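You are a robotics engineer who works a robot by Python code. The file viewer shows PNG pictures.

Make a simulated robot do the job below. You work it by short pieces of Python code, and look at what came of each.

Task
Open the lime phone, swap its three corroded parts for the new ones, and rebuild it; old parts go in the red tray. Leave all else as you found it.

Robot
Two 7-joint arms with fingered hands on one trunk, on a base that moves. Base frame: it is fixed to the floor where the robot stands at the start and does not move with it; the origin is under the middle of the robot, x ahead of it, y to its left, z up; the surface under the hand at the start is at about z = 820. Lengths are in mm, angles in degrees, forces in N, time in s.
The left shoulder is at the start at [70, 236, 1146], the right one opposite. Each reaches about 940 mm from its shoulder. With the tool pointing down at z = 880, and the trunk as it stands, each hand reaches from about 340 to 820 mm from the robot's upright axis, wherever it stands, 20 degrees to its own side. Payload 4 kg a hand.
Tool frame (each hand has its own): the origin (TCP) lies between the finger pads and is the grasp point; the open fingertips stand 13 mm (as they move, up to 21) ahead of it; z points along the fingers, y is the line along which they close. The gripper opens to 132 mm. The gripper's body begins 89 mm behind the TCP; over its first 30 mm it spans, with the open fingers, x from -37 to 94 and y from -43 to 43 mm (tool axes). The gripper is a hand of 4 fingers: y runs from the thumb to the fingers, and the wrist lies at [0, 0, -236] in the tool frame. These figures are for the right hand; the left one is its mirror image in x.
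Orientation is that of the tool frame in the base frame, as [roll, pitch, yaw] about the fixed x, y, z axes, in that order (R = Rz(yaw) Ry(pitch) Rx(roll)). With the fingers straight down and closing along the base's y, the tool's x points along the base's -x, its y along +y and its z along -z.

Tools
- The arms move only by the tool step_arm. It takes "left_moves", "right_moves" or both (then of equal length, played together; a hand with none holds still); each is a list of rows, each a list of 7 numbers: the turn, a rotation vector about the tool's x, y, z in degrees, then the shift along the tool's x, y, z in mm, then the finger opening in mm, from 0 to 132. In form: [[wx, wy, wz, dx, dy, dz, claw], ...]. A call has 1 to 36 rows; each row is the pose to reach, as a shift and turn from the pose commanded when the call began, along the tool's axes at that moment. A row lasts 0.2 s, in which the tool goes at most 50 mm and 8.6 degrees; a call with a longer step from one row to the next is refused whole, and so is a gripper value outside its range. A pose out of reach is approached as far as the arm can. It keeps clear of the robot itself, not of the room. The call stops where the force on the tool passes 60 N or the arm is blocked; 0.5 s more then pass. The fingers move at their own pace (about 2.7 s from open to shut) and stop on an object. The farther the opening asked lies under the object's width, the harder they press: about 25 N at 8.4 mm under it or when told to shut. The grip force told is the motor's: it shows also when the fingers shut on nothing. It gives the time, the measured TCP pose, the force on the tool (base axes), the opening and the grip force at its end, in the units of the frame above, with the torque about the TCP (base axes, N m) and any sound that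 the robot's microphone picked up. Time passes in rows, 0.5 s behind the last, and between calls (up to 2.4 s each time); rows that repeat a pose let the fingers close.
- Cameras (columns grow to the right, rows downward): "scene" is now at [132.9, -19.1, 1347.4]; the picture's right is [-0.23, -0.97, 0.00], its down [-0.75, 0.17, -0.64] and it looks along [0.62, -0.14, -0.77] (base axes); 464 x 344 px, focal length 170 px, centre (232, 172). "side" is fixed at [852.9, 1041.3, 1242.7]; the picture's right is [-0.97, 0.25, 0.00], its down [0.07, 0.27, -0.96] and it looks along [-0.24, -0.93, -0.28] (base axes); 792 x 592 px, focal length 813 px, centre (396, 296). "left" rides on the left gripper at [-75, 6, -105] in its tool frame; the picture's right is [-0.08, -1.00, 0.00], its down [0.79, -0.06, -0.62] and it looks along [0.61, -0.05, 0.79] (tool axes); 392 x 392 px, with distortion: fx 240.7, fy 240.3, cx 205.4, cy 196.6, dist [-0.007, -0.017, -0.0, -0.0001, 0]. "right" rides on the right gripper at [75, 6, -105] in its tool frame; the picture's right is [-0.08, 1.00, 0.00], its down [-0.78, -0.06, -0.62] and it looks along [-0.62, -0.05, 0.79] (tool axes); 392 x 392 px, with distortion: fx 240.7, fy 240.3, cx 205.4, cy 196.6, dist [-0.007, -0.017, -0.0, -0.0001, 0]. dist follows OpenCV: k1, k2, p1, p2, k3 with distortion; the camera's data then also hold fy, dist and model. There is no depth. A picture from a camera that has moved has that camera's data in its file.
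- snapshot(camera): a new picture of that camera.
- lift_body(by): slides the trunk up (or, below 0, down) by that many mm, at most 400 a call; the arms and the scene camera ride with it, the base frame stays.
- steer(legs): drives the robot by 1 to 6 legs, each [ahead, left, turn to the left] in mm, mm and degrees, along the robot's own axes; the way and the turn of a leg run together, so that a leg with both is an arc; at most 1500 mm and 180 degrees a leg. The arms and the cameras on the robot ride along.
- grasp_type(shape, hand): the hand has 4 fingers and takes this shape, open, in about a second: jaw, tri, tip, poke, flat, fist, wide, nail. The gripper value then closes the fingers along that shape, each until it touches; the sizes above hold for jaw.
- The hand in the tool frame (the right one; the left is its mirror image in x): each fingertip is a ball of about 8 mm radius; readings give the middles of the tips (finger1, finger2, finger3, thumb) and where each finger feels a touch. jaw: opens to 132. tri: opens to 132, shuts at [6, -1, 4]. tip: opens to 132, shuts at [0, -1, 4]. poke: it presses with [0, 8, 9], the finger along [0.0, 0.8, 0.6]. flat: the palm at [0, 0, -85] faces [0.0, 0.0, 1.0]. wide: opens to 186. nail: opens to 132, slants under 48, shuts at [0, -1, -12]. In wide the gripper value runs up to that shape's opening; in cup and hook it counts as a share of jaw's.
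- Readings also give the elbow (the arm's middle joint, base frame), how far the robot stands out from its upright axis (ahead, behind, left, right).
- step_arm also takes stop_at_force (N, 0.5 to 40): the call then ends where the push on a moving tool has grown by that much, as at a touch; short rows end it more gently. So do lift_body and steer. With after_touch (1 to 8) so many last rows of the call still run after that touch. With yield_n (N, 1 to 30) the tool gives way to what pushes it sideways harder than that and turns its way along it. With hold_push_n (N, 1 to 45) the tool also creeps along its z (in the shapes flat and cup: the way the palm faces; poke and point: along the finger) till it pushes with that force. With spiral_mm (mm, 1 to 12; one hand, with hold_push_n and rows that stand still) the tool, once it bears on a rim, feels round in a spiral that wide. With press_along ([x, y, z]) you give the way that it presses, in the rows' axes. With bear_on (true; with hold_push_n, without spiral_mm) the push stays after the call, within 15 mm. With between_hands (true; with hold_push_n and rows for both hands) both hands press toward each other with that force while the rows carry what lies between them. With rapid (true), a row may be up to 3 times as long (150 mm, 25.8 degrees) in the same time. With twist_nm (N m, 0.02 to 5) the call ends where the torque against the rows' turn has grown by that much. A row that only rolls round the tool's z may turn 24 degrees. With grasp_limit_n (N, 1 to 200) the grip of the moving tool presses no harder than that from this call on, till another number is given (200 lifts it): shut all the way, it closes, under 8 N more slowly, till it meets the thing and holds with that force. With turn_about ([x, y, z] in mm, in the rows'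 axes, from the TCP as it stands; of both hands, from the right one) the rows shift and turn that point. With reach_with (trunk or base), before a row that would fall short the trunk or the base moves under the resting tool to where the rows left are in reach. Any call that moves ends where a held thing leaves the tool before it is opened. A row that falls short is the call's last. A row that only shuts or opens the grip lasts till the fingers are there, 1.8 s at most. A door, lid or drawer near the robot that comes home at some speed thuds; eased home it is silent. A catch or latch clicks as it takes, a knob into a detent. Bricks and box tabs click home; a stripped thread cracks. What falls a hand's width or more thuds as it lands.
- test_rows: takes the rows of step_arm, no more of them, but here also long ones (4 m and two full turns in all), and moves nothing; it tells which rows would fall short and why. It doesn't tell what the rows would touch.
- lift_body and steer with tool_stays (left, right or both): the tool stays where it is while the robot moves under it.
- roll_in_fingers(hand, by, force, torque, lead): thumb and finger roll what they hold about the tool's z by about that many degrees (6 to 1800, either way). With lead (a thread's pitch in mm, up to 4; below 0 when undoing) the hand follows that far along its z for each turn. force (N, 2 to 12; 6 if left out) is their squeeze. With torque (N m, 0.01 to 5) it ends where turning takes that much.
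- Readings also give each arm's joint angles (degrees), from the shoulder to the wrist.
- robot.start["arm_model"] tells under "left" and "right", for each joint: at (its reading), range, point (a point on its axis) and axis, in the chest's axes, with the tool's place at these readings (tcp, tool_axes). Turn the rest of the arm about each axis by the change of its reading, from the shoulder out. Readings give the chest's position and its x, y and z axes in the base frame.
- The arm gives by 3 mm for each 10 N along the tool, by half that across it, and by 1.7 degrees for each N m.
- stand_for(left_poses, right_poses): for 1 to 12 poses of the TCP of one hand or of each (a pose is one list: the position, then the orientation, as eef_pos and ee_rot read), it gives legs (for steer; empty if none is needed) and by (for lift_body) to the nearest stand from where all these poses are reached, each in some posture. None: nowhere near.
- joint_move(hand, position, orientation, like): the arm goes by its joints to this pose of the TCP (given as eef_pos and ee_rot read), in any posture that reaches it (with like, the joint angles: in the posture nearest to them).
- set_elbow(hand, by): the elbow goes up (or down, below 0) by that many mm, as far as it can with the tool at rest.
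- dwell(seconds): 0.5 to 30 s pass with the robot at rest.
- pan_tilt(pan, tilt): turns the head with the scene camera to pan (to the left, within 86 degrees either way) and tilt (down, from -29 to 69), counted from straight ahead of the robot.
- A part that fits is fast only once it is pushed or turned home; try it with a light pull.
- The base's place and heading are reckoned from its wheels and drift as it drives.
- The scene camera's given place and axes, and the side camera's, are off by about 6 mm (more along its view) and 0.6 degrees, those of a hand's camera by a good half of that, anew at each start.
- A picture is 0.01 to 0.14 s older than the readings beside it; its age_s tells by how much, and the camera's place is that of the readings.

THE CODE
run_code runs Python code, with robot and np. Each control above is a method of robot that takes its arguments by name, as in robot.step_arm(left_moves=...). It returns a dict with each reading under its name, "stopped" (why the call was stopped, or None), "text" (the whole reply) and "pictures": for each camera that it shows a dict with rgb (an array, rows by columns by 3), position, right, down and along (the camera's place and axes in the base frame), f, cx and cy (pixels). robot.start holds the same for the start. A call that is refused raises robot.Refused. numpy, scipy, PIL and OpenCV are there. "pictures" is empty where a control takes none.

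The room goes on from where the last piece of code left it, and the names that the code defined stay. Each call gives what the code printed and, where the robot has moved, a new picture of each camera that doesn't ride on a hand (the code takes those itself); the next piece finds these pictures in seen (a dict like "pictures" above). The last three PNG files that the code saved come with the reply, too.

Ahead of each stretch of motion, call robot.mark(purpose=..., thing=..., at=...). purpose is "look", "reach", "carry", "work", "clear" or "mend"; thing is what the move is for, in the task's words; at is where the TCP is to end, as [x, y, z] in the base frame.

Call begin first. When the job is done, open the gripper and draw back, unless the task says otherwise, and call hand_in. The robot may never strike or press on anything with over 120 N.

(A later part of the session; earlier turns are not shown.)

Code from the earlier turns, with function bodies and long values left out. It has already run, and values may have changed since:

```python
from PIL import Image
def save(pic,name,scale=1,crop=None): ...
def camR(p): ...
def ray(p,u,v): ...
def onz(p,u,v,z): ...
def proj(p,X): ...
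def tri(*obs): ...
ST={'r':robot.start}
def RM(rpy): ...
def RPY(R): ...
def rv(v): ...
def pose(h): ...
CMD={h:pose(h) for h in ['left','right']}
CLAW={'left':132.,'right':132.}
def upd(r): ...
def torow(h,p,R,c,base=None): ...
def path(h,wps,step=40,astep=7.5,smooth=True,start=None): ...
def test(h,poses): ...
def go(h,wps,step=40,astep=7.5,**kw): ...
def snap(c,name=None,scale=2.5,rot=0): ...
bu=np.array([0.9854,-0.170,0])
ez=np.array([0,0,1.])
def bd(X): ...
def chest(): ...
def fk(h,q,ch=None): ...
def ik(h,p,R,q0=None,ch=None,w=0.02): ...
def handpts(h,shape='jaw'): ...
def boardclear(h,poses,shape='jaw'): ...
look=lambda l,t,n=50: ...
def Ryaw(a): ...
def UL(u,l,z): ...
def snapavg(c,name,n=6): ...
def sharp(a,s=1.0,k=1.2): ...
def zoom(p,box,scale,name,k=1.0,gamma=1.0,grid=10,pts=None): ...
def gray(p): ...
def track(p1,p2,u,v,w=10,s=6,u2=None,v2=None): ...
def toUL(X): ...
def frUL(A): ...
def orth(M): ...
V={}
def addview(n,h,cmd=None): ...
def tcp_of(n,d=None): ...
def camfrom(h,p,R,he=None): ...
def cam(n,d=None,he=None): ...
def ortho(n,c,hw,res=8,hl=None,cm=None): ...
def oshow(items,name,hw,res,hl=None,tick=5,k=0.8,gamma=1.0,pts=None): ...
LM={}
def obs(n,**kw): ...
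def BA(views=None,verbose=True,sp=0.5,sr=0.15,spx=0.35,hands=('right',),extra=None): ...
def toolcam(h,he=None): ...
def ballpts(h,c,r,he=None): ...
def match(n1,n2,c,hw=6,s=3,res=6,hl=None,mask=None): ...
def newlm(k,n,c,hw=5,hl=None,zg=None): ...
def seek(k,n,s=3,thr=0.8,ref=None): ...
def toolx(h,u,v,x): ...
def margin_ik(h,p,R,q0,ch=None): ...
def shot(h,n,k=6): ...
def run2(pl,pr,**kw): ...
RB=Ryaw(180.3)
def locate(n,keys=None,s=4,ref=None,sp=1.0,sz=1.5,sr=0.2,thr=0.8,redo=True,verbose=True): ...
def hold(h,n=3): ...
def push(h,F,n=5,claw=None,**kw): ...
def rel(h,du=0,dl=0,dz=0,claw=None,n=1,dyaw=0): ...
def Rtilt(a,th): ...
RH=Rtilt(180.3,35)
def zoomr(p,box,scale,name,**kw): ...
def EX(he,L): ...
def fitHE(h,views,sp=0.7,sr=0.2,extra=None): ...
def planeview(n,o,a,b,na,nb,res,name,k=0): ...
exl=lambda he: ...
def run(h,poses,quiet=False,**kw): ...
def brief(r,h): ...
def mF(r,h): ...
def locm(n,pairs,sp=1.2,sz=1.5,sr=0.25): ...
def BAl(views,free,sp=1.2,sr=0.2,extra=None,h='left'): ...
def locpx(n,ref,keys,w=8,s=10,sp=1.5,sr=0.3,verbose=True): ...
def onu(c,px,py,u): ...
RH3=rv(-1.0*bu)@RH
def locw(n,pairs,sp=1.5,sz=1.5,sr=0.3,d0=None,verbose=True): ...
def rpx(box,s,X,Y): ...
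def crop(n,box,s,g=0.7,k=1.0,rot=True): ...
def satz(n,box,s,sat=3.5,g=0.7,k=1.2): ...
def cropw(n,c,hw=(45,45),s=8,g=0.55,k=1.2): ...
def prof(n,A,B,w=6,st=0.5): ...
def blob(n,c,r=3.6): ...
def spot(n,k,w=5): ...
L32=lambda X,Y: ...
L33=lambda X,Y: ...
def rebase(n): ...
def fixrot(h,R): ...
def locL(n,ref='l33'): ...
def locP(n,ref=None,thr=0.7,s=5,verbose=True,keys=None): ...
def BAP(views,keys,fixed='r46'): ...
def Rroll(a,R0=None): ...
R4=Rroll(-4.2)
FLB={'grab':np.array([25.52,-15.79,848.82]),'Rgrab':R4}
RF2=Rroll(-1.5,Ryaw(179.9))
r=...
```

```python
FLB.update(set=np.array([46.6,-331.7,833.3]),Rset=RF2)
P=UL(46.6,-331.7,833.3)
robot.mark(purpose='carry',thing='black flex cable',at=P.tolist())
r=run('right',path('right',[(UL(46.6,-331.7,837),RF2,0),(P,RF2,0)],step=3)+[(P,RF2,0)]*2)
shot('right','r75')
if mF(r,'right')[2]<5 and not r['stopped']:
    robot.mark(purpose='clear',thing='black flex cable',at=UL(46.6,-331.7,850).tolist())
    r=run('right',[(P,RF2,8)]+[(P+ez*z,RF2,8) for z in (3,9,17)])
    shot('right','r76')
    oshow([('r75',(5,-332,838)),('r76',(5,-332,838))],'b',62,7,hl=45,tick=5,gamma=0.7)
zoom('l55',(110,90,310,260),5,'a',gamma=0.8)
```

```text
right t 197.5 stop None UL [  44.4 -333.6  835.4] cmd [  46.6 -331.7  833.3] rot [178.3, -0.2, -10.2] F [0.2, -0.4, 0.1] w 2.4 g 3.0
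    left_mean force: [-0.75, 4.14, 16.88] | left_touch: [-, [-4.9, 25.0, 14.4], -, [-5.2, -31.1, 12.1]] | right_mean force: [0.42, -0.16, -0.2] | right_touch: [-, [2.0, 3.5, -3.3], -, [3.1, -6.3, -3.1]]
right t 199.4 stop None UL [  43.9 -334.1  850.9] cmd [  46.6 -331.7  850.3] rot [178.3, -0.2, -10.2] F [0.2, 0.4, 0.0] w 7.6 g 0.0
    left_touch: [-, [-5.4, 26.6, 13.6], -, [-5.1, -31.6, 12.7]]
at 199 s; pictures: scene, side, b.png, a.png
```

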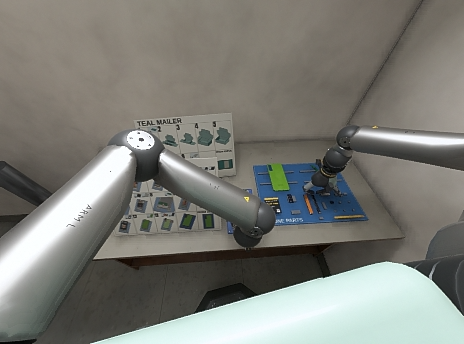

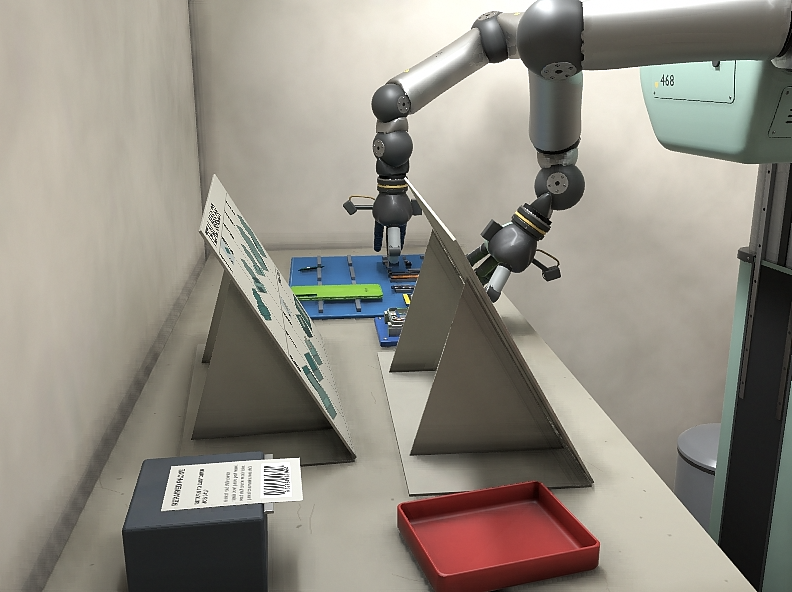

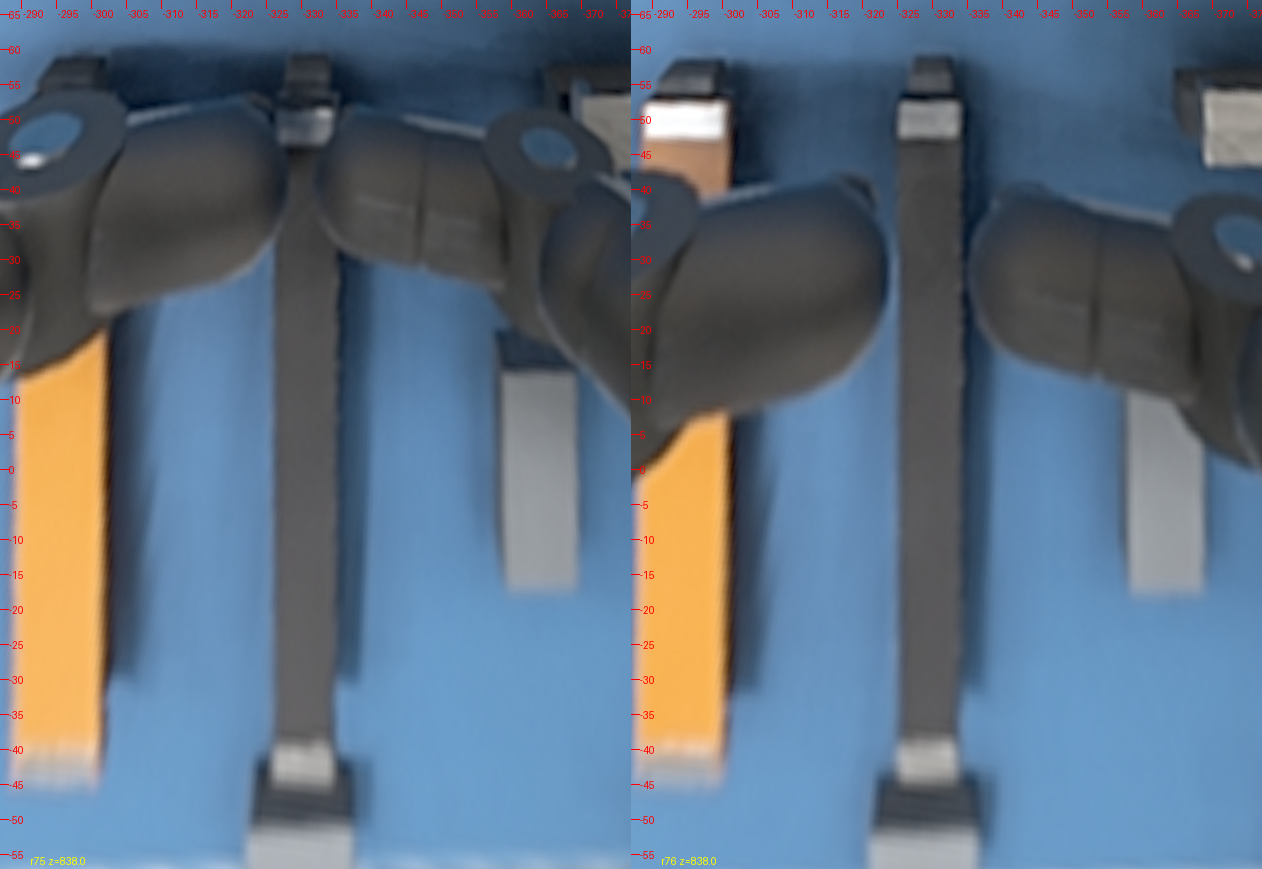

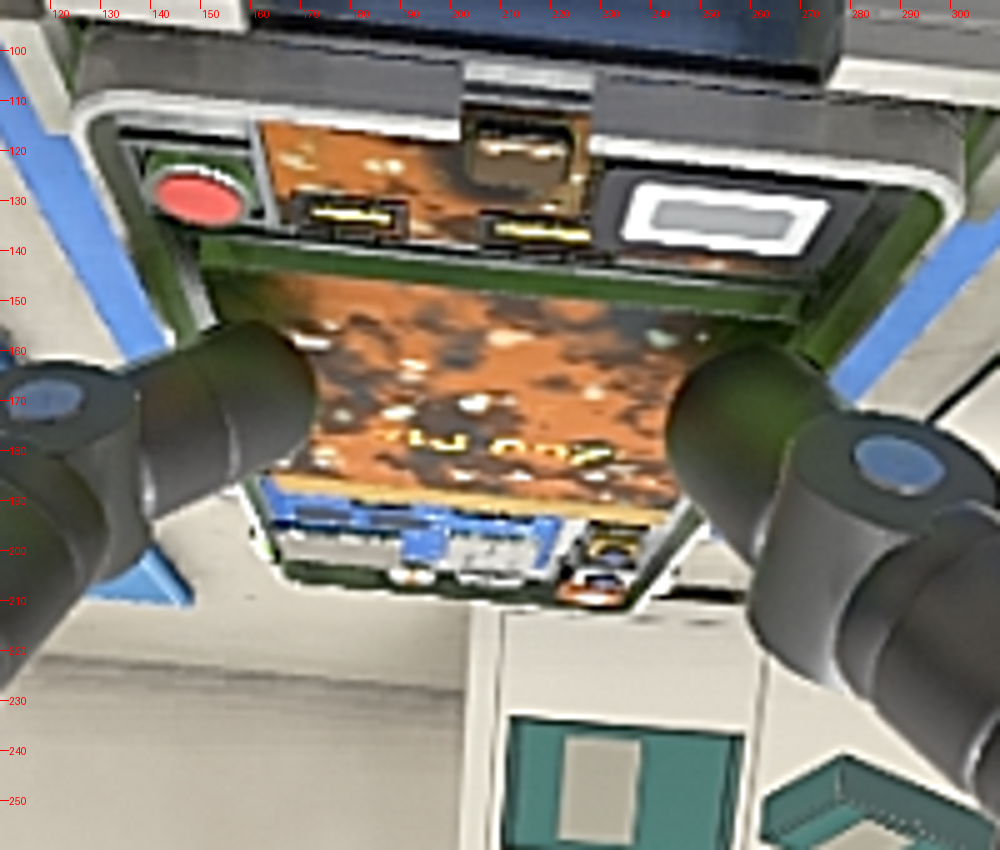

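```python
RP=Rtilt(180.3,-35)
print(RP[:,2]@bu,RP[:,2]@ez)
print(test('right',[(UL(60,-150,900),Rtilt(180.3,-15),8),(UL(50,0,885),RP,2),(UL(39,0,864),RP,2)]))
print(test('left',[(UL(-40,-3,885),RH,40),(UL(-17,-4,875),RB,44),(UL(-17,-4,865),RB,44),(UL(-17,-4,1000),RB,44),(UL(-17,-4,1120),RB,44),(np.array([520,150,1120.]),RB,44),(np.array([610,455,1120.]),RB,44),(np.array([610,455,850.]),RB,44)]))
print(ST['r']['text'])
```

```text
-0.5735298043921275 -0.8191672577398303
every row is in reach
right fingertips at the last pose, as now bent (base frame): [[510.0, -246.0, 861.0], [506.0, -156.0, 873.0], [473.0, -241.0, 888.0], [511.0, -130.0, 875.0]]
every row is in reach
left fingertips at the last pose, as now bent (base frame): [[571.0, 358.0, 854.0], [606.0, 429.0, 836.0], [616.0, 350.0, 854.0], [615.0, 482.0, 836.0]]
t: 199.4
left_eef_pos: [417.3, -127.8, 867.0]
left_ee_rot: [177.3, -35.6, -8.1]
left_contact_force: [-1.0, 4.9, 16.8]
left_moment: [-0.15, 0.0, 0.06]
left_width: 35.9
left_gripper_force: 0.1
left_shape: tip
left_fingertips: [[-23.0, 102.0, -12.2], [0.5, 26.0, 4.8], [22.8, 102.1, -10.6], [-1.0, -27.4, 3.8]]
left_touch: [-, [-5.4, 26.6, 13.6], -, [-5.1, -31.6, 12.7]]
left_joint angles: [88.9, -18.1, -120.0, 103.7, -74.8, -41.5, 117.1]
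left_elbow: [391.6, 102.1, 1273.3]
right_eef_pos: [451.5, -472.2, 850.9]
right_ee_rot: [178.3, -0.2, -10.2]
right_contact_force: [0.2, 0.4, 0.0]
right_moment: [0.01, -0.02, -0.01]
right_width: 7.6
right_gripper_force: 0.0
right_shape: nail
right_fingertips: [[22.9, 101.1, -10.7], [-0.3, 12.3, -10.1], [-23.0, 101.9, -12.1], [0.0, -13.5, -11.6]]
right_joint angles: [94.9, 70.2, -120.5, 97.6, -65.0, -3.3, -143.1]
right_elbow: [213.8, -554.3, 1287.4]
right joints allow a turn about the tool's z of: [320.0, -30.0]
trunk travel left (down, up): [-773.0, 167.0]
robot x, y, heading: [-0.9, -0.1, -0.1]
stands out: [551.0, 288.0, 306.0, 629.0]
chest position: [1.9, -3.2, 1294.2]
chest axes: [[1.0, 0.0, -0.0017], [0.0, 1.0, 0.0013], [0.0017, -0.0013, 1.0]]
head pan, tilt: [-13.0, 50.2]
at 199 s; pictures: scene, side
```

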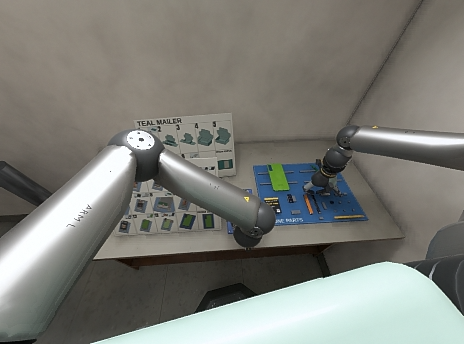

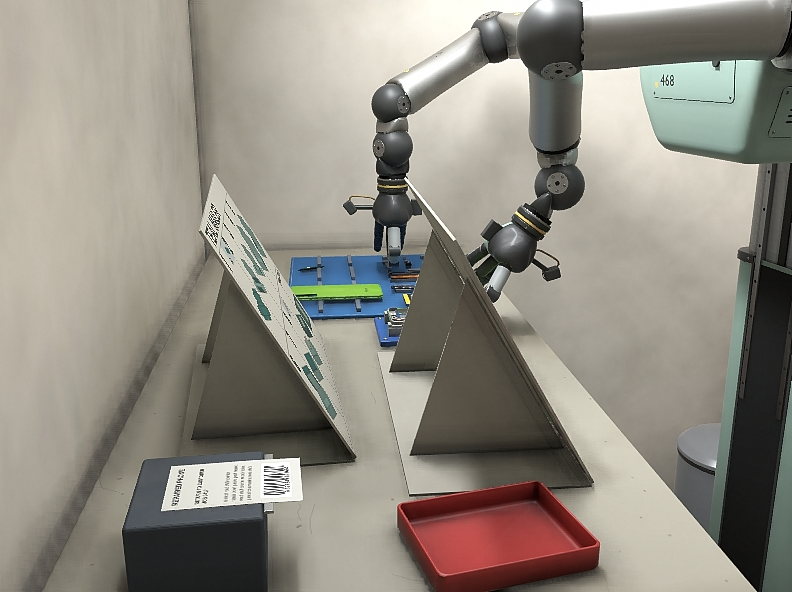

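```python
robot.mark(purpose='reach',thing='phone (to hold it down)',at=UL(39.2,-1,864).tolist())
r=run('right',path('right',[(UL(50,-310,880),RB,20),(UL(60,-230,895),Rtilt(180.3,-12),40)],step=30))
upd(robot.grasp_type(shape='tip',hand='right')); CLAW['right']=132
RLB=Rroll(-1.3)
pl=path('left',[(UL(-48.3,-0.8,872),RH3,38),(UL(-35,-2,880),Rtilt(180.3,20),42),(UL(-17,-3.5,874),RLB,44)],step=8,astep=5)
pr=path('right',[(UL(65,-120,900),Rtilt(180.3,-25),60),(UL(55,-20,892),RP,15),(UL(42,-1,873),RP,3)],step=22,astep=5)
print(len(pl),len(pr))
r=run2(pl,pr+[pr[-1]]*2,grasp_limit_n=12)
print(r['left_fingertips'],r['right_fingertips'])
shot('right','r77'); shot('left','l56')
zoom('l56',(90,90,320,300),4,'a',gamma=0.8)
zoomr('r77',(100,100,330,300),4,'b',gamma=0.7)
```

```text
right t 200.9 stop None UL [  57.9 -232.   896. ] cmd [  60. -230.  895.] rot [-179.8, 12.0, -10.0] F [0.1, -0.2, -0.1] w 33.4 g 0.0
    left_touch: [-, [-4.8, 26.2, 13.4], -, [-5.5, -31.6, 13.3]]
10 12
left t 205.8 stop None UL [-16.8  -4.1 873.7] cmd [-17.   -3.5 874. ] rot [177.9, -0.4, -9.5] F [-0.6, -0.1, 0.1] w 42.2 g 0.1
    left_mean force: [0.04, 0.07, 0.12] | right_mean force: [-0.01, 0.08, -0.18] | heard: pop
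right t 205.8 stop None UL [ 40.5  -1.5 874.5] cmd [ 42.  -1. 873.] rot [-179.7, 34.6, -9.6] F [-0.6, -0.2, 1.2] w 3.2 g 0.1
    left_mean force: [0.04, 0.07, 0.12] | right_mean force: [-0.01, 0.08, -0.18] | heard: pop
[[-23.0, 102.0, -12.2], [0.6, 30.2, 5.9], [22.8, 102.1, -10.6], [-0.4, -30.6, 4.1]] [[22.9, 101.1, -10.7], [-0.4, 8.9, 5.2], [-23.2, 101.3, -10.8], [0.4, -12.1, 4.2]]
at 206 s; pictures: scene, side, a.png, b.png
```

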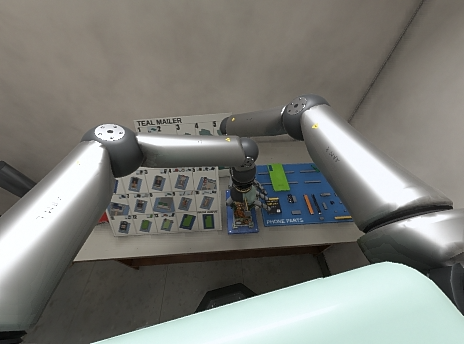

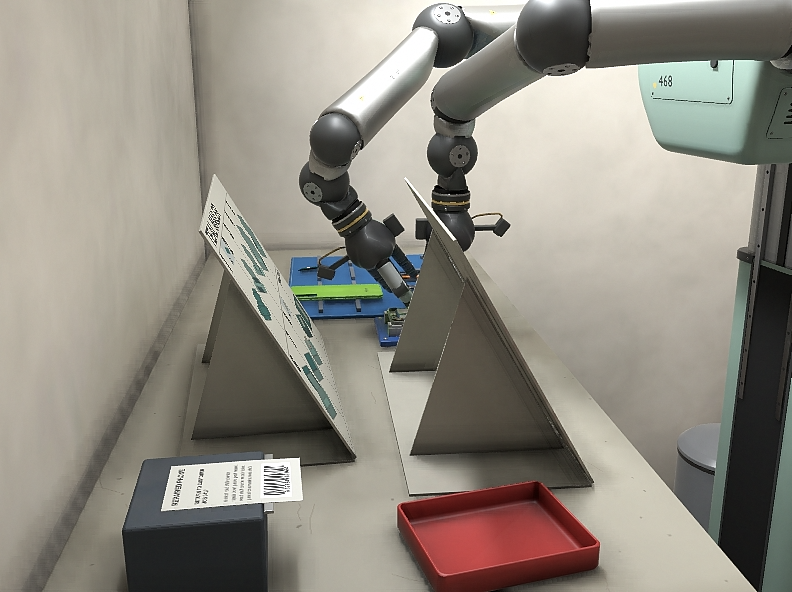

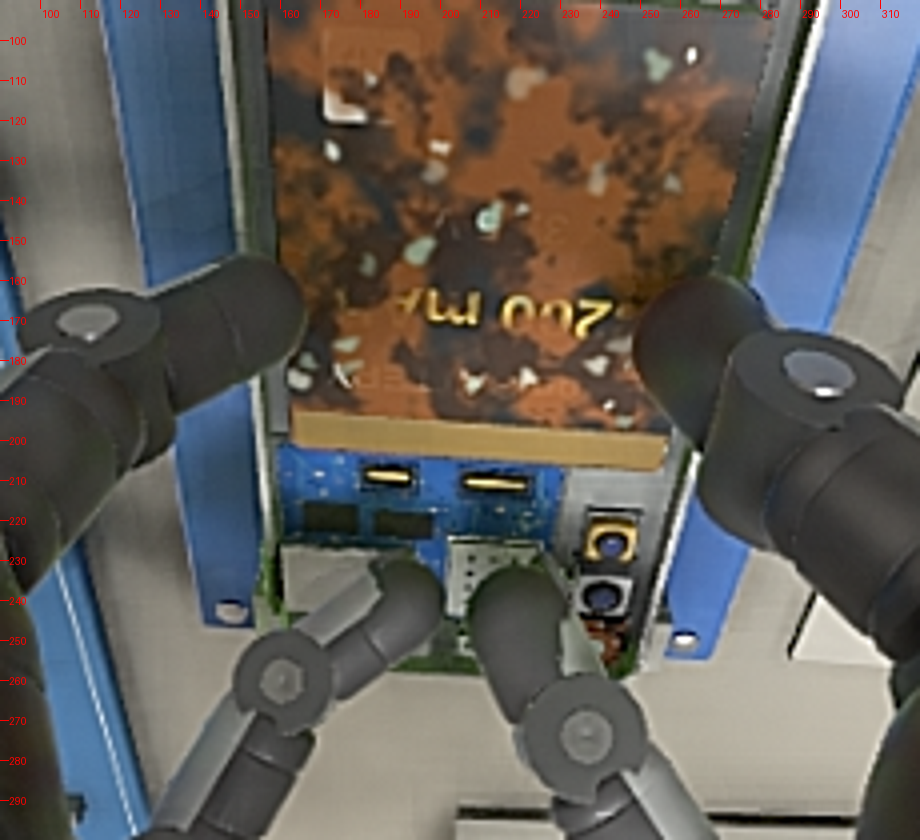

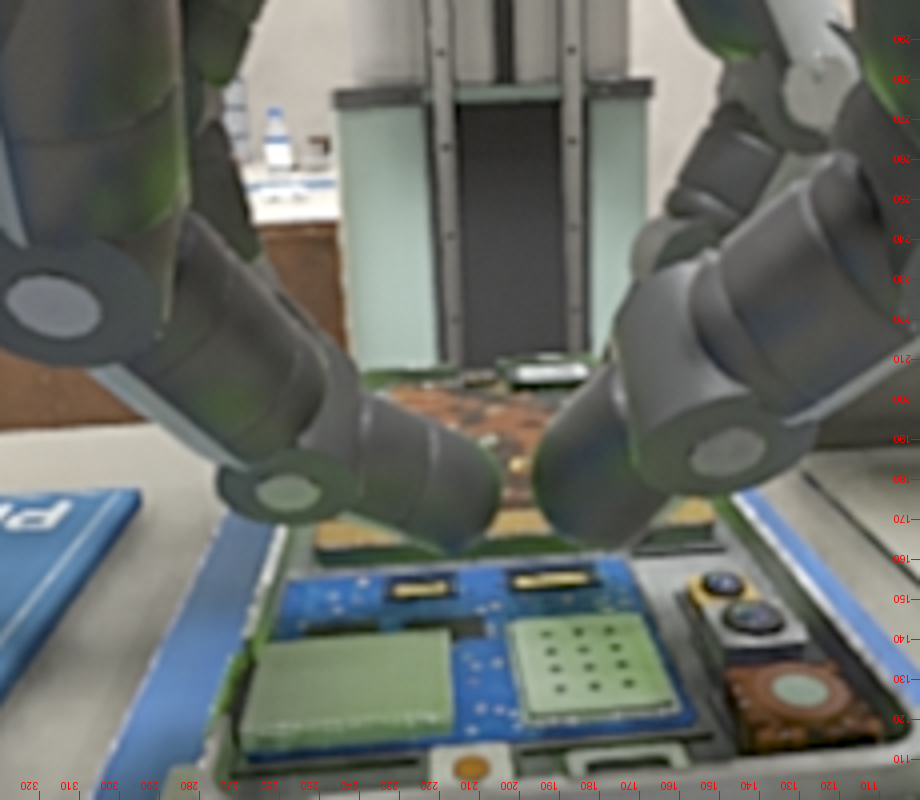

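```python
zoom('l56',(110,0,330,270),4,'a',gamma=0.8)
print(V['l56']['d'],V['r77']['d'])
```

```text
[0. 0. 0. 0. 0. 0.] [0. 0. 0. 0. 0. 0.]
at 206 s; pictures: a.png
```

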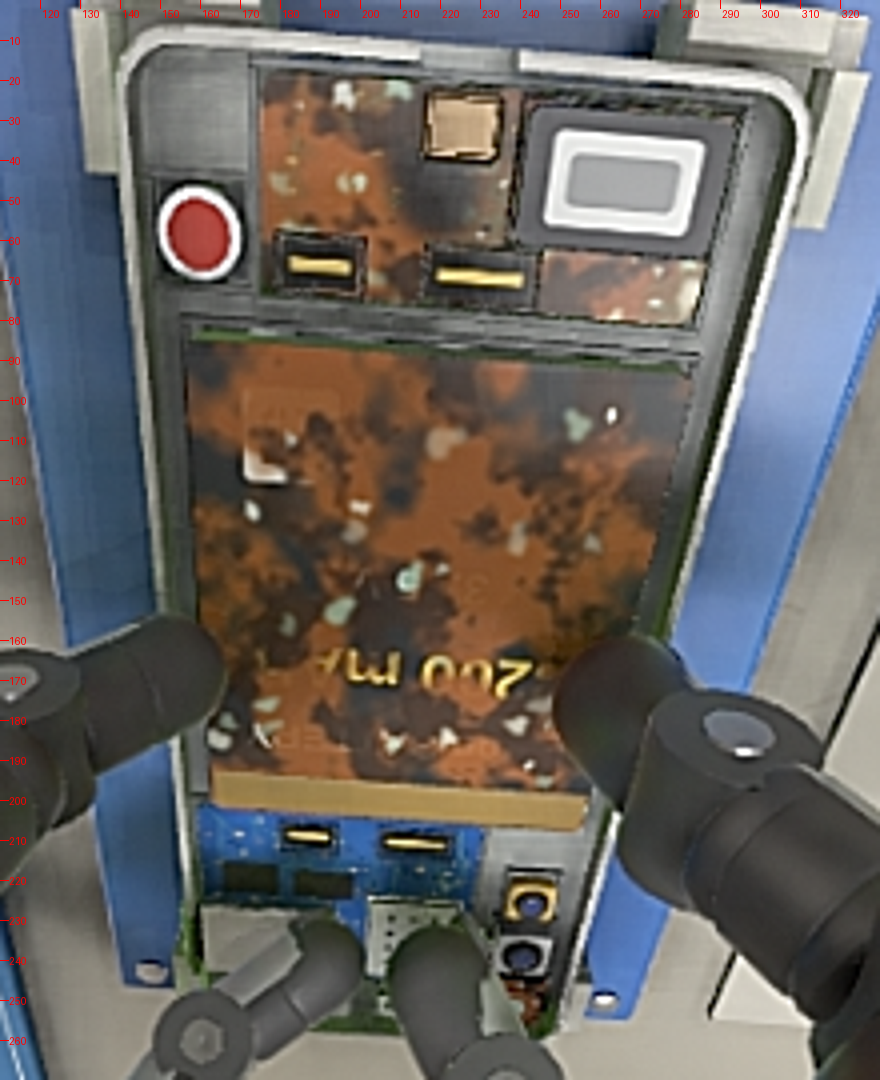

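```python
prs=[((261.2,249.7),LM['sTL']),((147.9,242.6),LM['sTR']),((242.5,225.6),LM['gold']),((240.3,239.0),LM['silv']),((190.8,221.0),LM['chip']),((159.7,57.6),(-64.4,-29.7,851.3))]
locw('l56',prs,sp=2,sz=2,sr=0.5,d0=np.r_[0,0,0,V['l33']['d'][3:]*0])
locP('r77',ref='r55',thr=0.6,s=6)
locL('l55')
oshow([('r73',(-17,0,852.6)),('l56',(-17,0,852.6)),('r77',(-17,0,852.6))],'a',55,5,hl=42,tick=5,gamma=0.7)
oshow([('l55',(-62,0,852.6)),('l56',(-62,0,852.6))],'b',26,8,hl=42,tick=5,gamma=0.7)
```

```text
l56 UL [-14.91  -3.91 872.82] cmd [-17.   -3.5 874. ] drot [-0.19 -0.57 -0.02] res [0.3 0.5 0.5 0.7 8.7 0.2]
r77 UL [ 41.62  -1.9  873.23] cmd [ 42.  -1. 873.] drot [ 0.   -0.02 -0.04] res {'sh1': 0.2, 'sh2': 0.2, 'mb1': 0.2, 'mb4': 0.3, 'silv': 0.5}
l55 UL [-47.74  -1.99 865.83] cmd [-48.29  -0.79 861.69] drot [ 0.16 -0.05  0.57] res [0.4 0.4]
at 206 s; pictures: a.png, b.png
```

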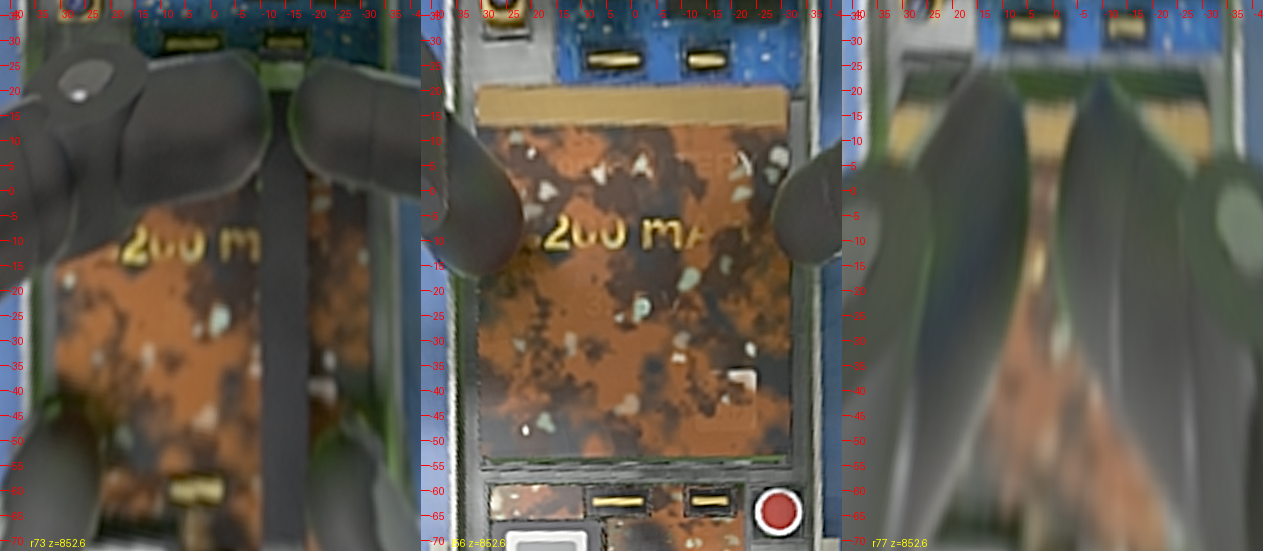

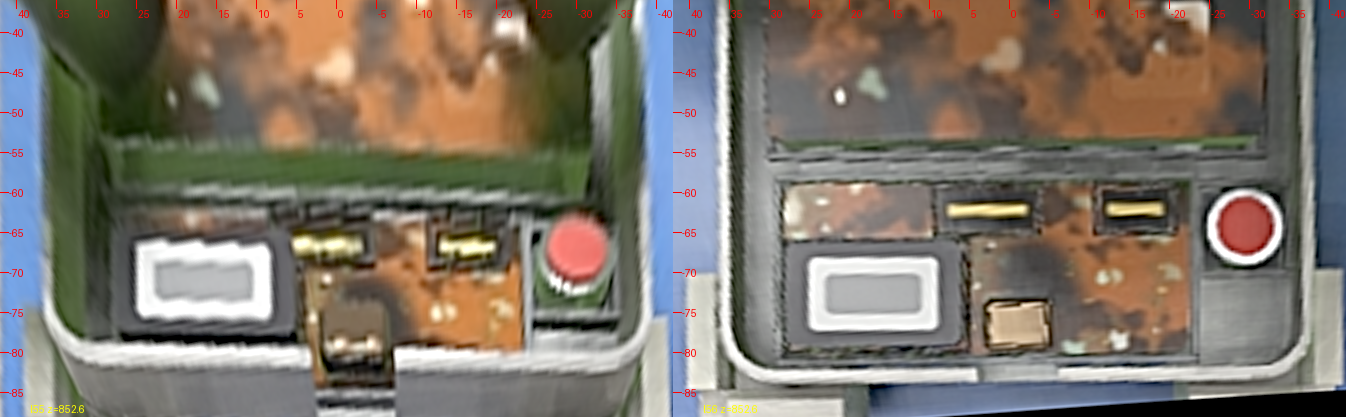

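```python
robot.mark(purpose='reach',thing='old battery',at=UL(-18,-1.2,865.5).tolist())
pl=path('left',[(UL(-18,-1.2,869),RLB,44),(UL(-18,-1.2,865.6),RLB,44)],step=2.5)
pr=path('right',[(UL(39.8,0,867),RP,3),(UL(39.8,0,862.5),RP,3)],step=3.5)
n=max(len(pl),len(pr))+2
r=run2(pl+[pl[-1]]*(n-len(pl)),pr+[pr[-1]]*(n-len(pr)))
print(r['left_fingertips'],r['right_fingertips'])
shot('right','r78'); shot('left','l57')
zoom('l57',(110,110,310,270),5,'a',gamma=0.7)
zoomr('r78',(100,100,330,300),4,'b',gamma=0.7)
```

```text
left t 207.5 stop None UL [-19.5  -0.9 865.9] cmd [-18.   -1.2 865.6] rot [178.0, -0.5, -9.5] F [1.2, -1.1, 4.0] w 43.1 g 0.1
    left_mean force: [0.88, -1.12, 4.2] | left_touch: [-, [-4.3, 30.4, 15.2], -, [-2.7, -36.0, 11.1]] | right_mean force: [-0.49, 0.75, 6.52] | right_touch: [-, -, -, [5.7, -12.2, 15.3]] | heard: snap
right t 207.5 stop None UL [ 37.6  -0.1 864.3] cmd [ 39.8   0.  862.5] rot [-179.2, 34.7, -9.3] F [-0.8, 0.7, 6.9] w 3.2 g 0.2
    left_mean force: [0.88, -1.12, 4.2] | left_touch: [-, [-4.3, 30.4, 15.2], -, [-2.7, -36.0, 11.1]] | right_mean force: [-0.49, 0.75, 6.52] | right_touch: [-, -, -, [5.7, -12.2, 15.3]] | heard: snap
[[-23.0, 102.0, -12.2], [0.1, 30.0, 5.1], [22.8, 102.1, -10.6], [-0.4, -30.7, 3.3]] [[22.7, 103.1, -12.2], [-0.4, 8.9, 5.2], [-23.1, 102.6, -12.9], [-0.2, -11.8, 3.1]]
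at 208 s; pictures: scene, side, a.png, b.png
```

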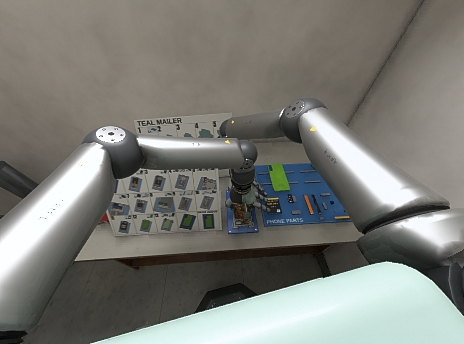

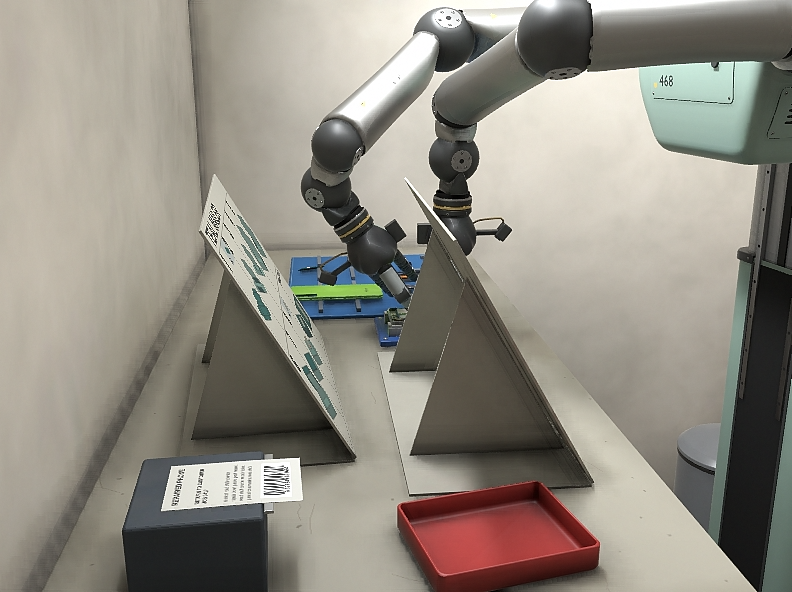

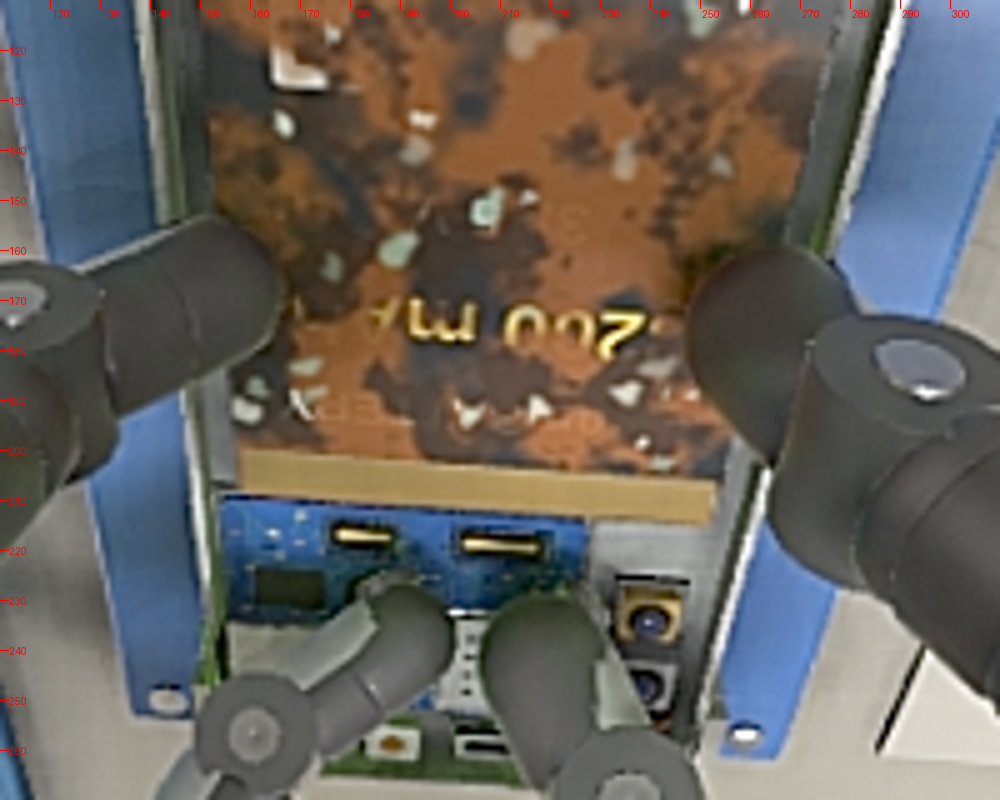

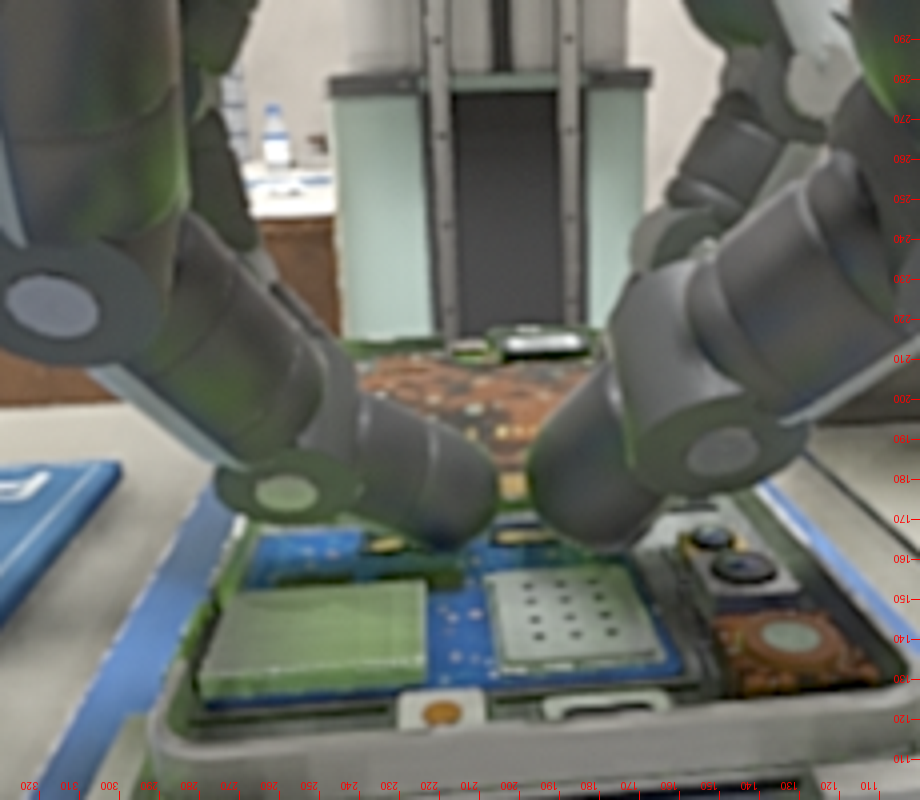

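```python
def lmL(n,ref,items,sp=2,sz=2,sr=0.4,hw=4,s=4,d0=None,verbose=True):
    """items: UL points valid in ref; match ortho patches and fit the pose of n"""
    V[n]['d']=V[ref]['d'].copy() if d0 is None else np.array(d0,float)
    for it in range(2):
        prs=[]
        for c in items:
            c=np.array(c,float); q=proj(cam(n),frUL(c))[0]
            if not(8<q[0]<384 and 8<q[1]<384): continue
            c2,m=match(ref,n,c,hw,s if it==0 else 2)
            if m>0.75: prs.append((proj(cam(n),frUL(c2))[0],c))
        locw(n,prs,sp=sp,sz=sz,sr=sr,d0=V[ref]['d'] if d0 is None else d0,verbose=verbose and it==1)
    return toUL(tcp_of(n)[0])
NEARLM=[(-64.3,-29.3,851.3),(-81,-34,853.6),(-81,34,853.6),(-62,-15.5,850.9),(-62,3,850.9),(-72,17,853.5),LM['sTL'],LM['sTR'],LM['gold']]
lmL('l57','l56',NEARLM)
for c in [(-25,-1,852.6),(-47,19,852.6),(-38,-21,852.6),(4,-25,852.6),(2,20,852.6),(26,4,850.9),(26,-14,850.9),(38,-23,850.7),(-72,17,853.5),(-62,3,850.9)]:
    c2,m=match('l56','l57',np.array(c,float),4,3); print(c,(c2-c).round(2),round(m,2))
oshow([('l56',(-17,0,852.6)),('l57',(-17,0,852.6))],'a',66,7,hl=42,tick=5,gamma=0.7)
```

```text
l57 UL [-16.79  -1.29 866.28] cmd [-18.   -1.2 865.6] drot [-0.24 -0.53 -0.02] res [0.1 0.1 0.5 0.3 0.4 0.9 0.  0.2 0.2]
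(-25, -1, 852.6) [-0.64  0.03  0.  ] 1.0
(-47, 19, 852.6) [-0.47 -0.11  0.  ] 0.99
(-38, -21, 852.6) [-0.54  0.2   0.  ] 1.0
(4, -25, 852.6) [-0.98  0.16  0.  ] 0.99
(2, 20, 852.6) [-0.93 -0.27  0.  ] 0.9
(26, 4, 850.9) [-0.03 -1.26  0.  ] 0.92
(26, -14, 850.9) [ 0.   -0.36  0.  ] 0.86
(38, -23, 850.7) [-0.13  0.18  0.  ] 0.98
(-72, 17, 853.5) [ 0.03 -0.46  0.  ] 0.99
(-62, 3, 850.9) [-0.01 -0.18  0.  ] 0.96
at 208 s; pictures: a.png
```

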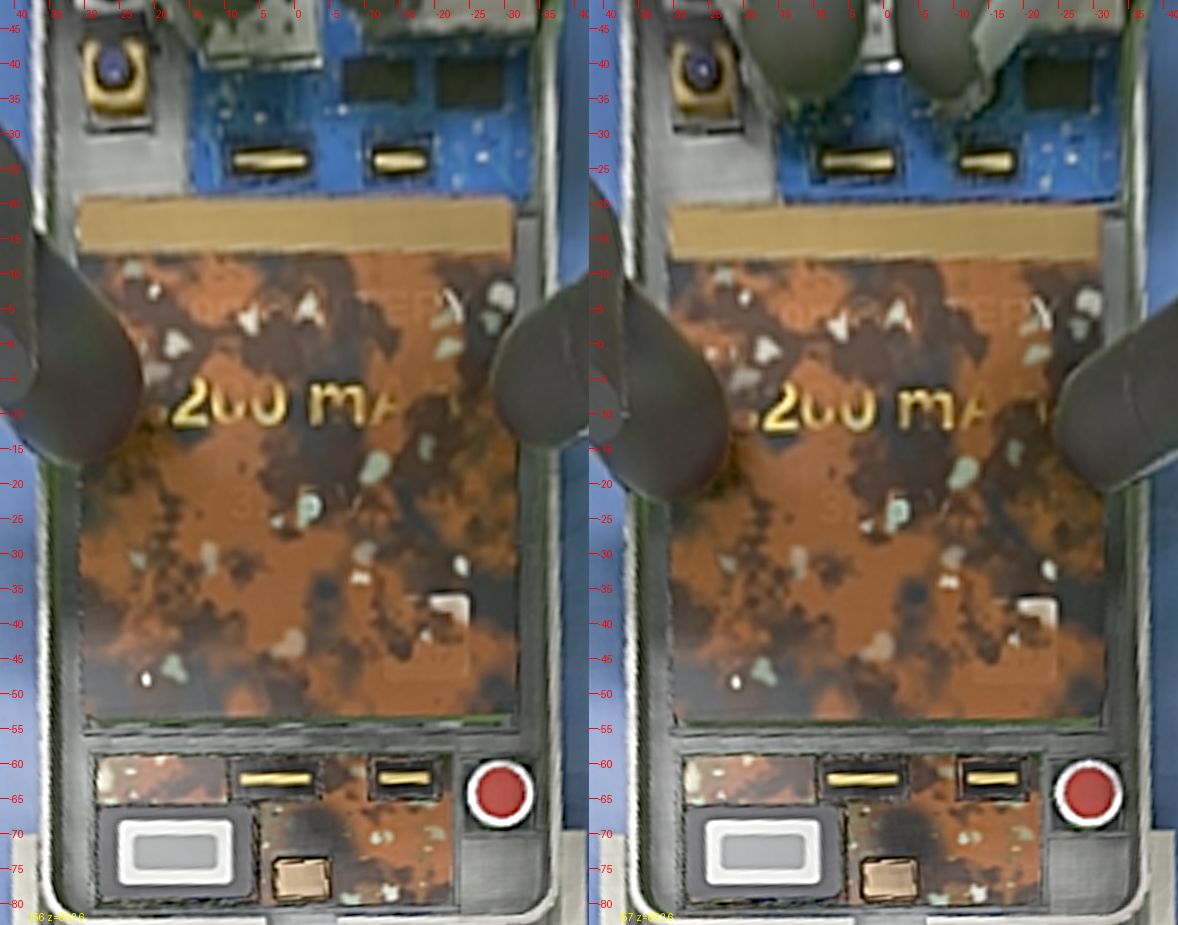

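```python
robot.mark(purpose='reach',thing='old battery',at=UL(-18,-1.2,865.0).tolist())
PL=UL(-18,-1.2,865.0); PR=UL(39.8,0,859.8)
r=run2([(PL,RLB,44)]+[(PL,RLB,32)]*5,[(UL(39.8,0,861.2),RP,3)]+[(PR,RP,3)]*5,grasp_limit_n=10)
print(r['left_fingertips'],r['right_fingertips'])
shot('left','l58'); lmL('l58','l57',NEARLM)
zoom('l58',(110,110,310,270),5,'a',gamma=0.7)
```

```text
left t 209.0 stop stopped in row 6 (left hand): the held thing left the tool; the commanded pose is now the measured one UL [-19.    0.9 867.8] cmd [-19.    0.9 867.8] rot [178.5, -0.4, -9.5] F [-0.6, 1.4, 2.7] w 31.0 g 0.1
    left_mean force: [0.3, 2.48, 3.95] | left_touch: [-, [-5.1, 21.8, 14.5], -, [0.6, -27.0, 13.0]] | right_mean force: [-0.89, 0.19, 9.57] | right_touch: [-, -, -, [6.2, -13.0, 15.1]] | stopped in row 6 (left hand): the held thing left the tool; the commanded pose is now the measured one
right t 209.0 stop stopped in row 6 (left hand): the held thing left the tool; the commanded pose is now the measured one UL [ 38.    0.3 864.6] cmd [ 38.    0.3 864.6] rot [-179.4, 35.2, -9.5] F [-0.5, -1.1, 4.2] w 3.1 g 0.1
    left_mean force: [0.3, 2.48, 3.95] | left_touch: [-, [-5.1, 21.8, 14.5], -, [0.6, -27.0, 13.0]] | right_mean force: [-0.89, 0.19, 9.57] | right_touch: [-, -, -, [6.2, -13.0, 15.1]] | stopped in row 6 (left hand): the held thing left the tool; the commanded pose is now the measured one
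[[-23.0, 102.0, -12.2], [0.1, 21.8, 5.3], [23.5, 101.6, -9.3], [0.3, -26.0, 3.9]] [[22.7, 103.1, -12.2], [-0.1, 10.0, 5.1], [-23.1, 102.6, -12.9], [-0.5, -11.7, 4.3]]
l58 UL [-16.63   1.75 866.12] cmd [-19.03   0.88 867.8 ] drot [ 0.38 -0.22  0.09] res [0.1 0.2 0.1 0.  0.2 0.2 0.2 0.3 0.2]
at 209 s; pictures: scene, side, a.png
```

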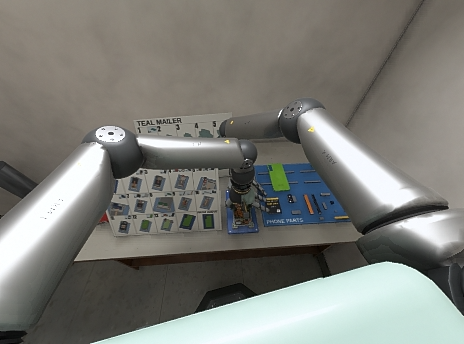

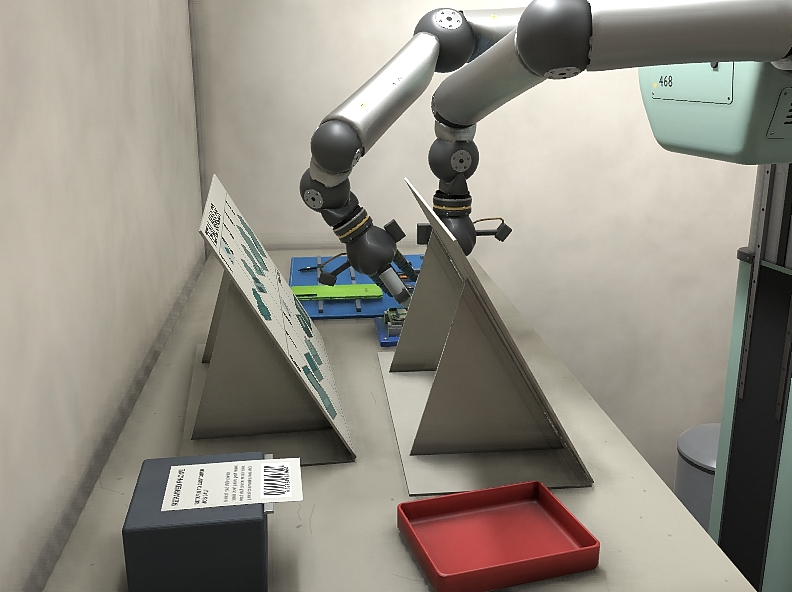

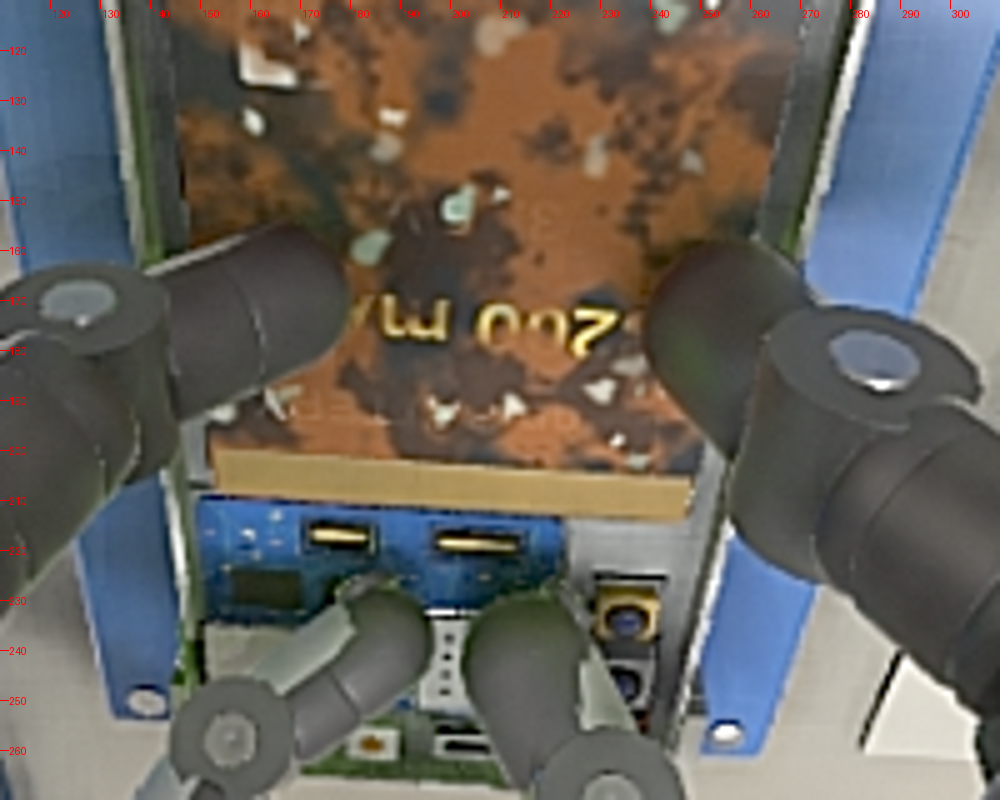

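```python
rebase('l58'); RL0=CMD['left'][1].copy()
shot('right','r79'); locP('r79',ref='r77',thr=0.6); 
pR=CMD['right'][0].copy(); RR0=CMD['right'][1].copy()
robot.mark(purpose='mend',thing='old battery',at=UL(-16.6,-3.1,863.5).tolist())
pl=[(UL(-16.6,0.5,868.5),RL0,36),(UL(-16.6,-2.2,869),RL0,45.5),(UL(-16.6,-3.1,868.5),RL0,45.5),(UL(-16.6,-3.1,868),RL0,45.5),(UL(-16.6,-3.1,866),RL0,45.5)]+[(UL(-16.6,-3.1,863.6),RL0,45.5)]*3
pr=[(pR-ez*z,RR0,3) for z in (1,2,3,3.5)]
r=run2(pl,pr)
print(r['left_fingertips'],r['right_fingertips'])
shot('left','l59'); lmL('l59','l57',NEARLM,d0=np.r_[0,0,0,V['l58']['d'][3:]])
zoom('l59',(110,110,310,270),5,'a',gamma=0.7)
```

```text
r79 UL [ 40.2    0.85 865.24] cmd [ 38.01   0.27 864.6 ] drot [0.15 0.1  0.19] res {'sh2': 0.6, 'fc': 2.7, 'mb4': 0.1, 'silv': 0.2, 'sh1': 0.7}
left t 210.8 stop None UL [-18.3  -2.8 866.2] cmd [-16.6  -3.1 863.6] rot [178.3, -0.4, -9.4] F [-0.9, -0.1, 8.1] w 45.1 g 0.1
    left_mean force: [0.14, 0.45, 7.95] | left_touch: [-, [-2.0, 32.7, 11.4], -, [-1.2, -36.1, 10.9]] | right_mean force: [-0.88, -0.4, 10.39] | right_touch: [-, -, -, [5.8, -12.3, 15.5]]
right t 210.8 stop None UL [ 37.9   0.8 865.1] cmd [ 38.    0.3 861.1] rot [-179.1, 35.1, -9.5] F [-1.1, 0.7, 9.6] w 3.1 g 0.0
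    left_mean force: [0.14, 0.45, 7.95] | left_touch: [-, [-2.0, 32.7, 11.4], -, [-1.2, -36.1, 10.9]] | right_mean force: [-0.88, -0.4, 10.39] | right_touch: [-, -, -, [5.8, -12.3, 15.5]]
[[-23.0, 101.1, -10.4], [0.3, 29.8, 5.6], [23.3, 101.2, -11.1], [-0.4, -31.8, 3.1]] [[22.7, 103.1, -12.2], [-0.1, 10.0, 5.1], [-23.1, 102.6, -12.9], [-0.5, -11.7, 4.3]]
l59 UL [-16.57  -3.18 865.8 ] cmd [-16.6  -3.1 863.6] drot [ 0.36 -0.27  0.04] res [0.1 0.  0.1 0.  0.5 0.4 0.1 0.2 0.2]
at 211 s; pictures: scene, side, a.png
```

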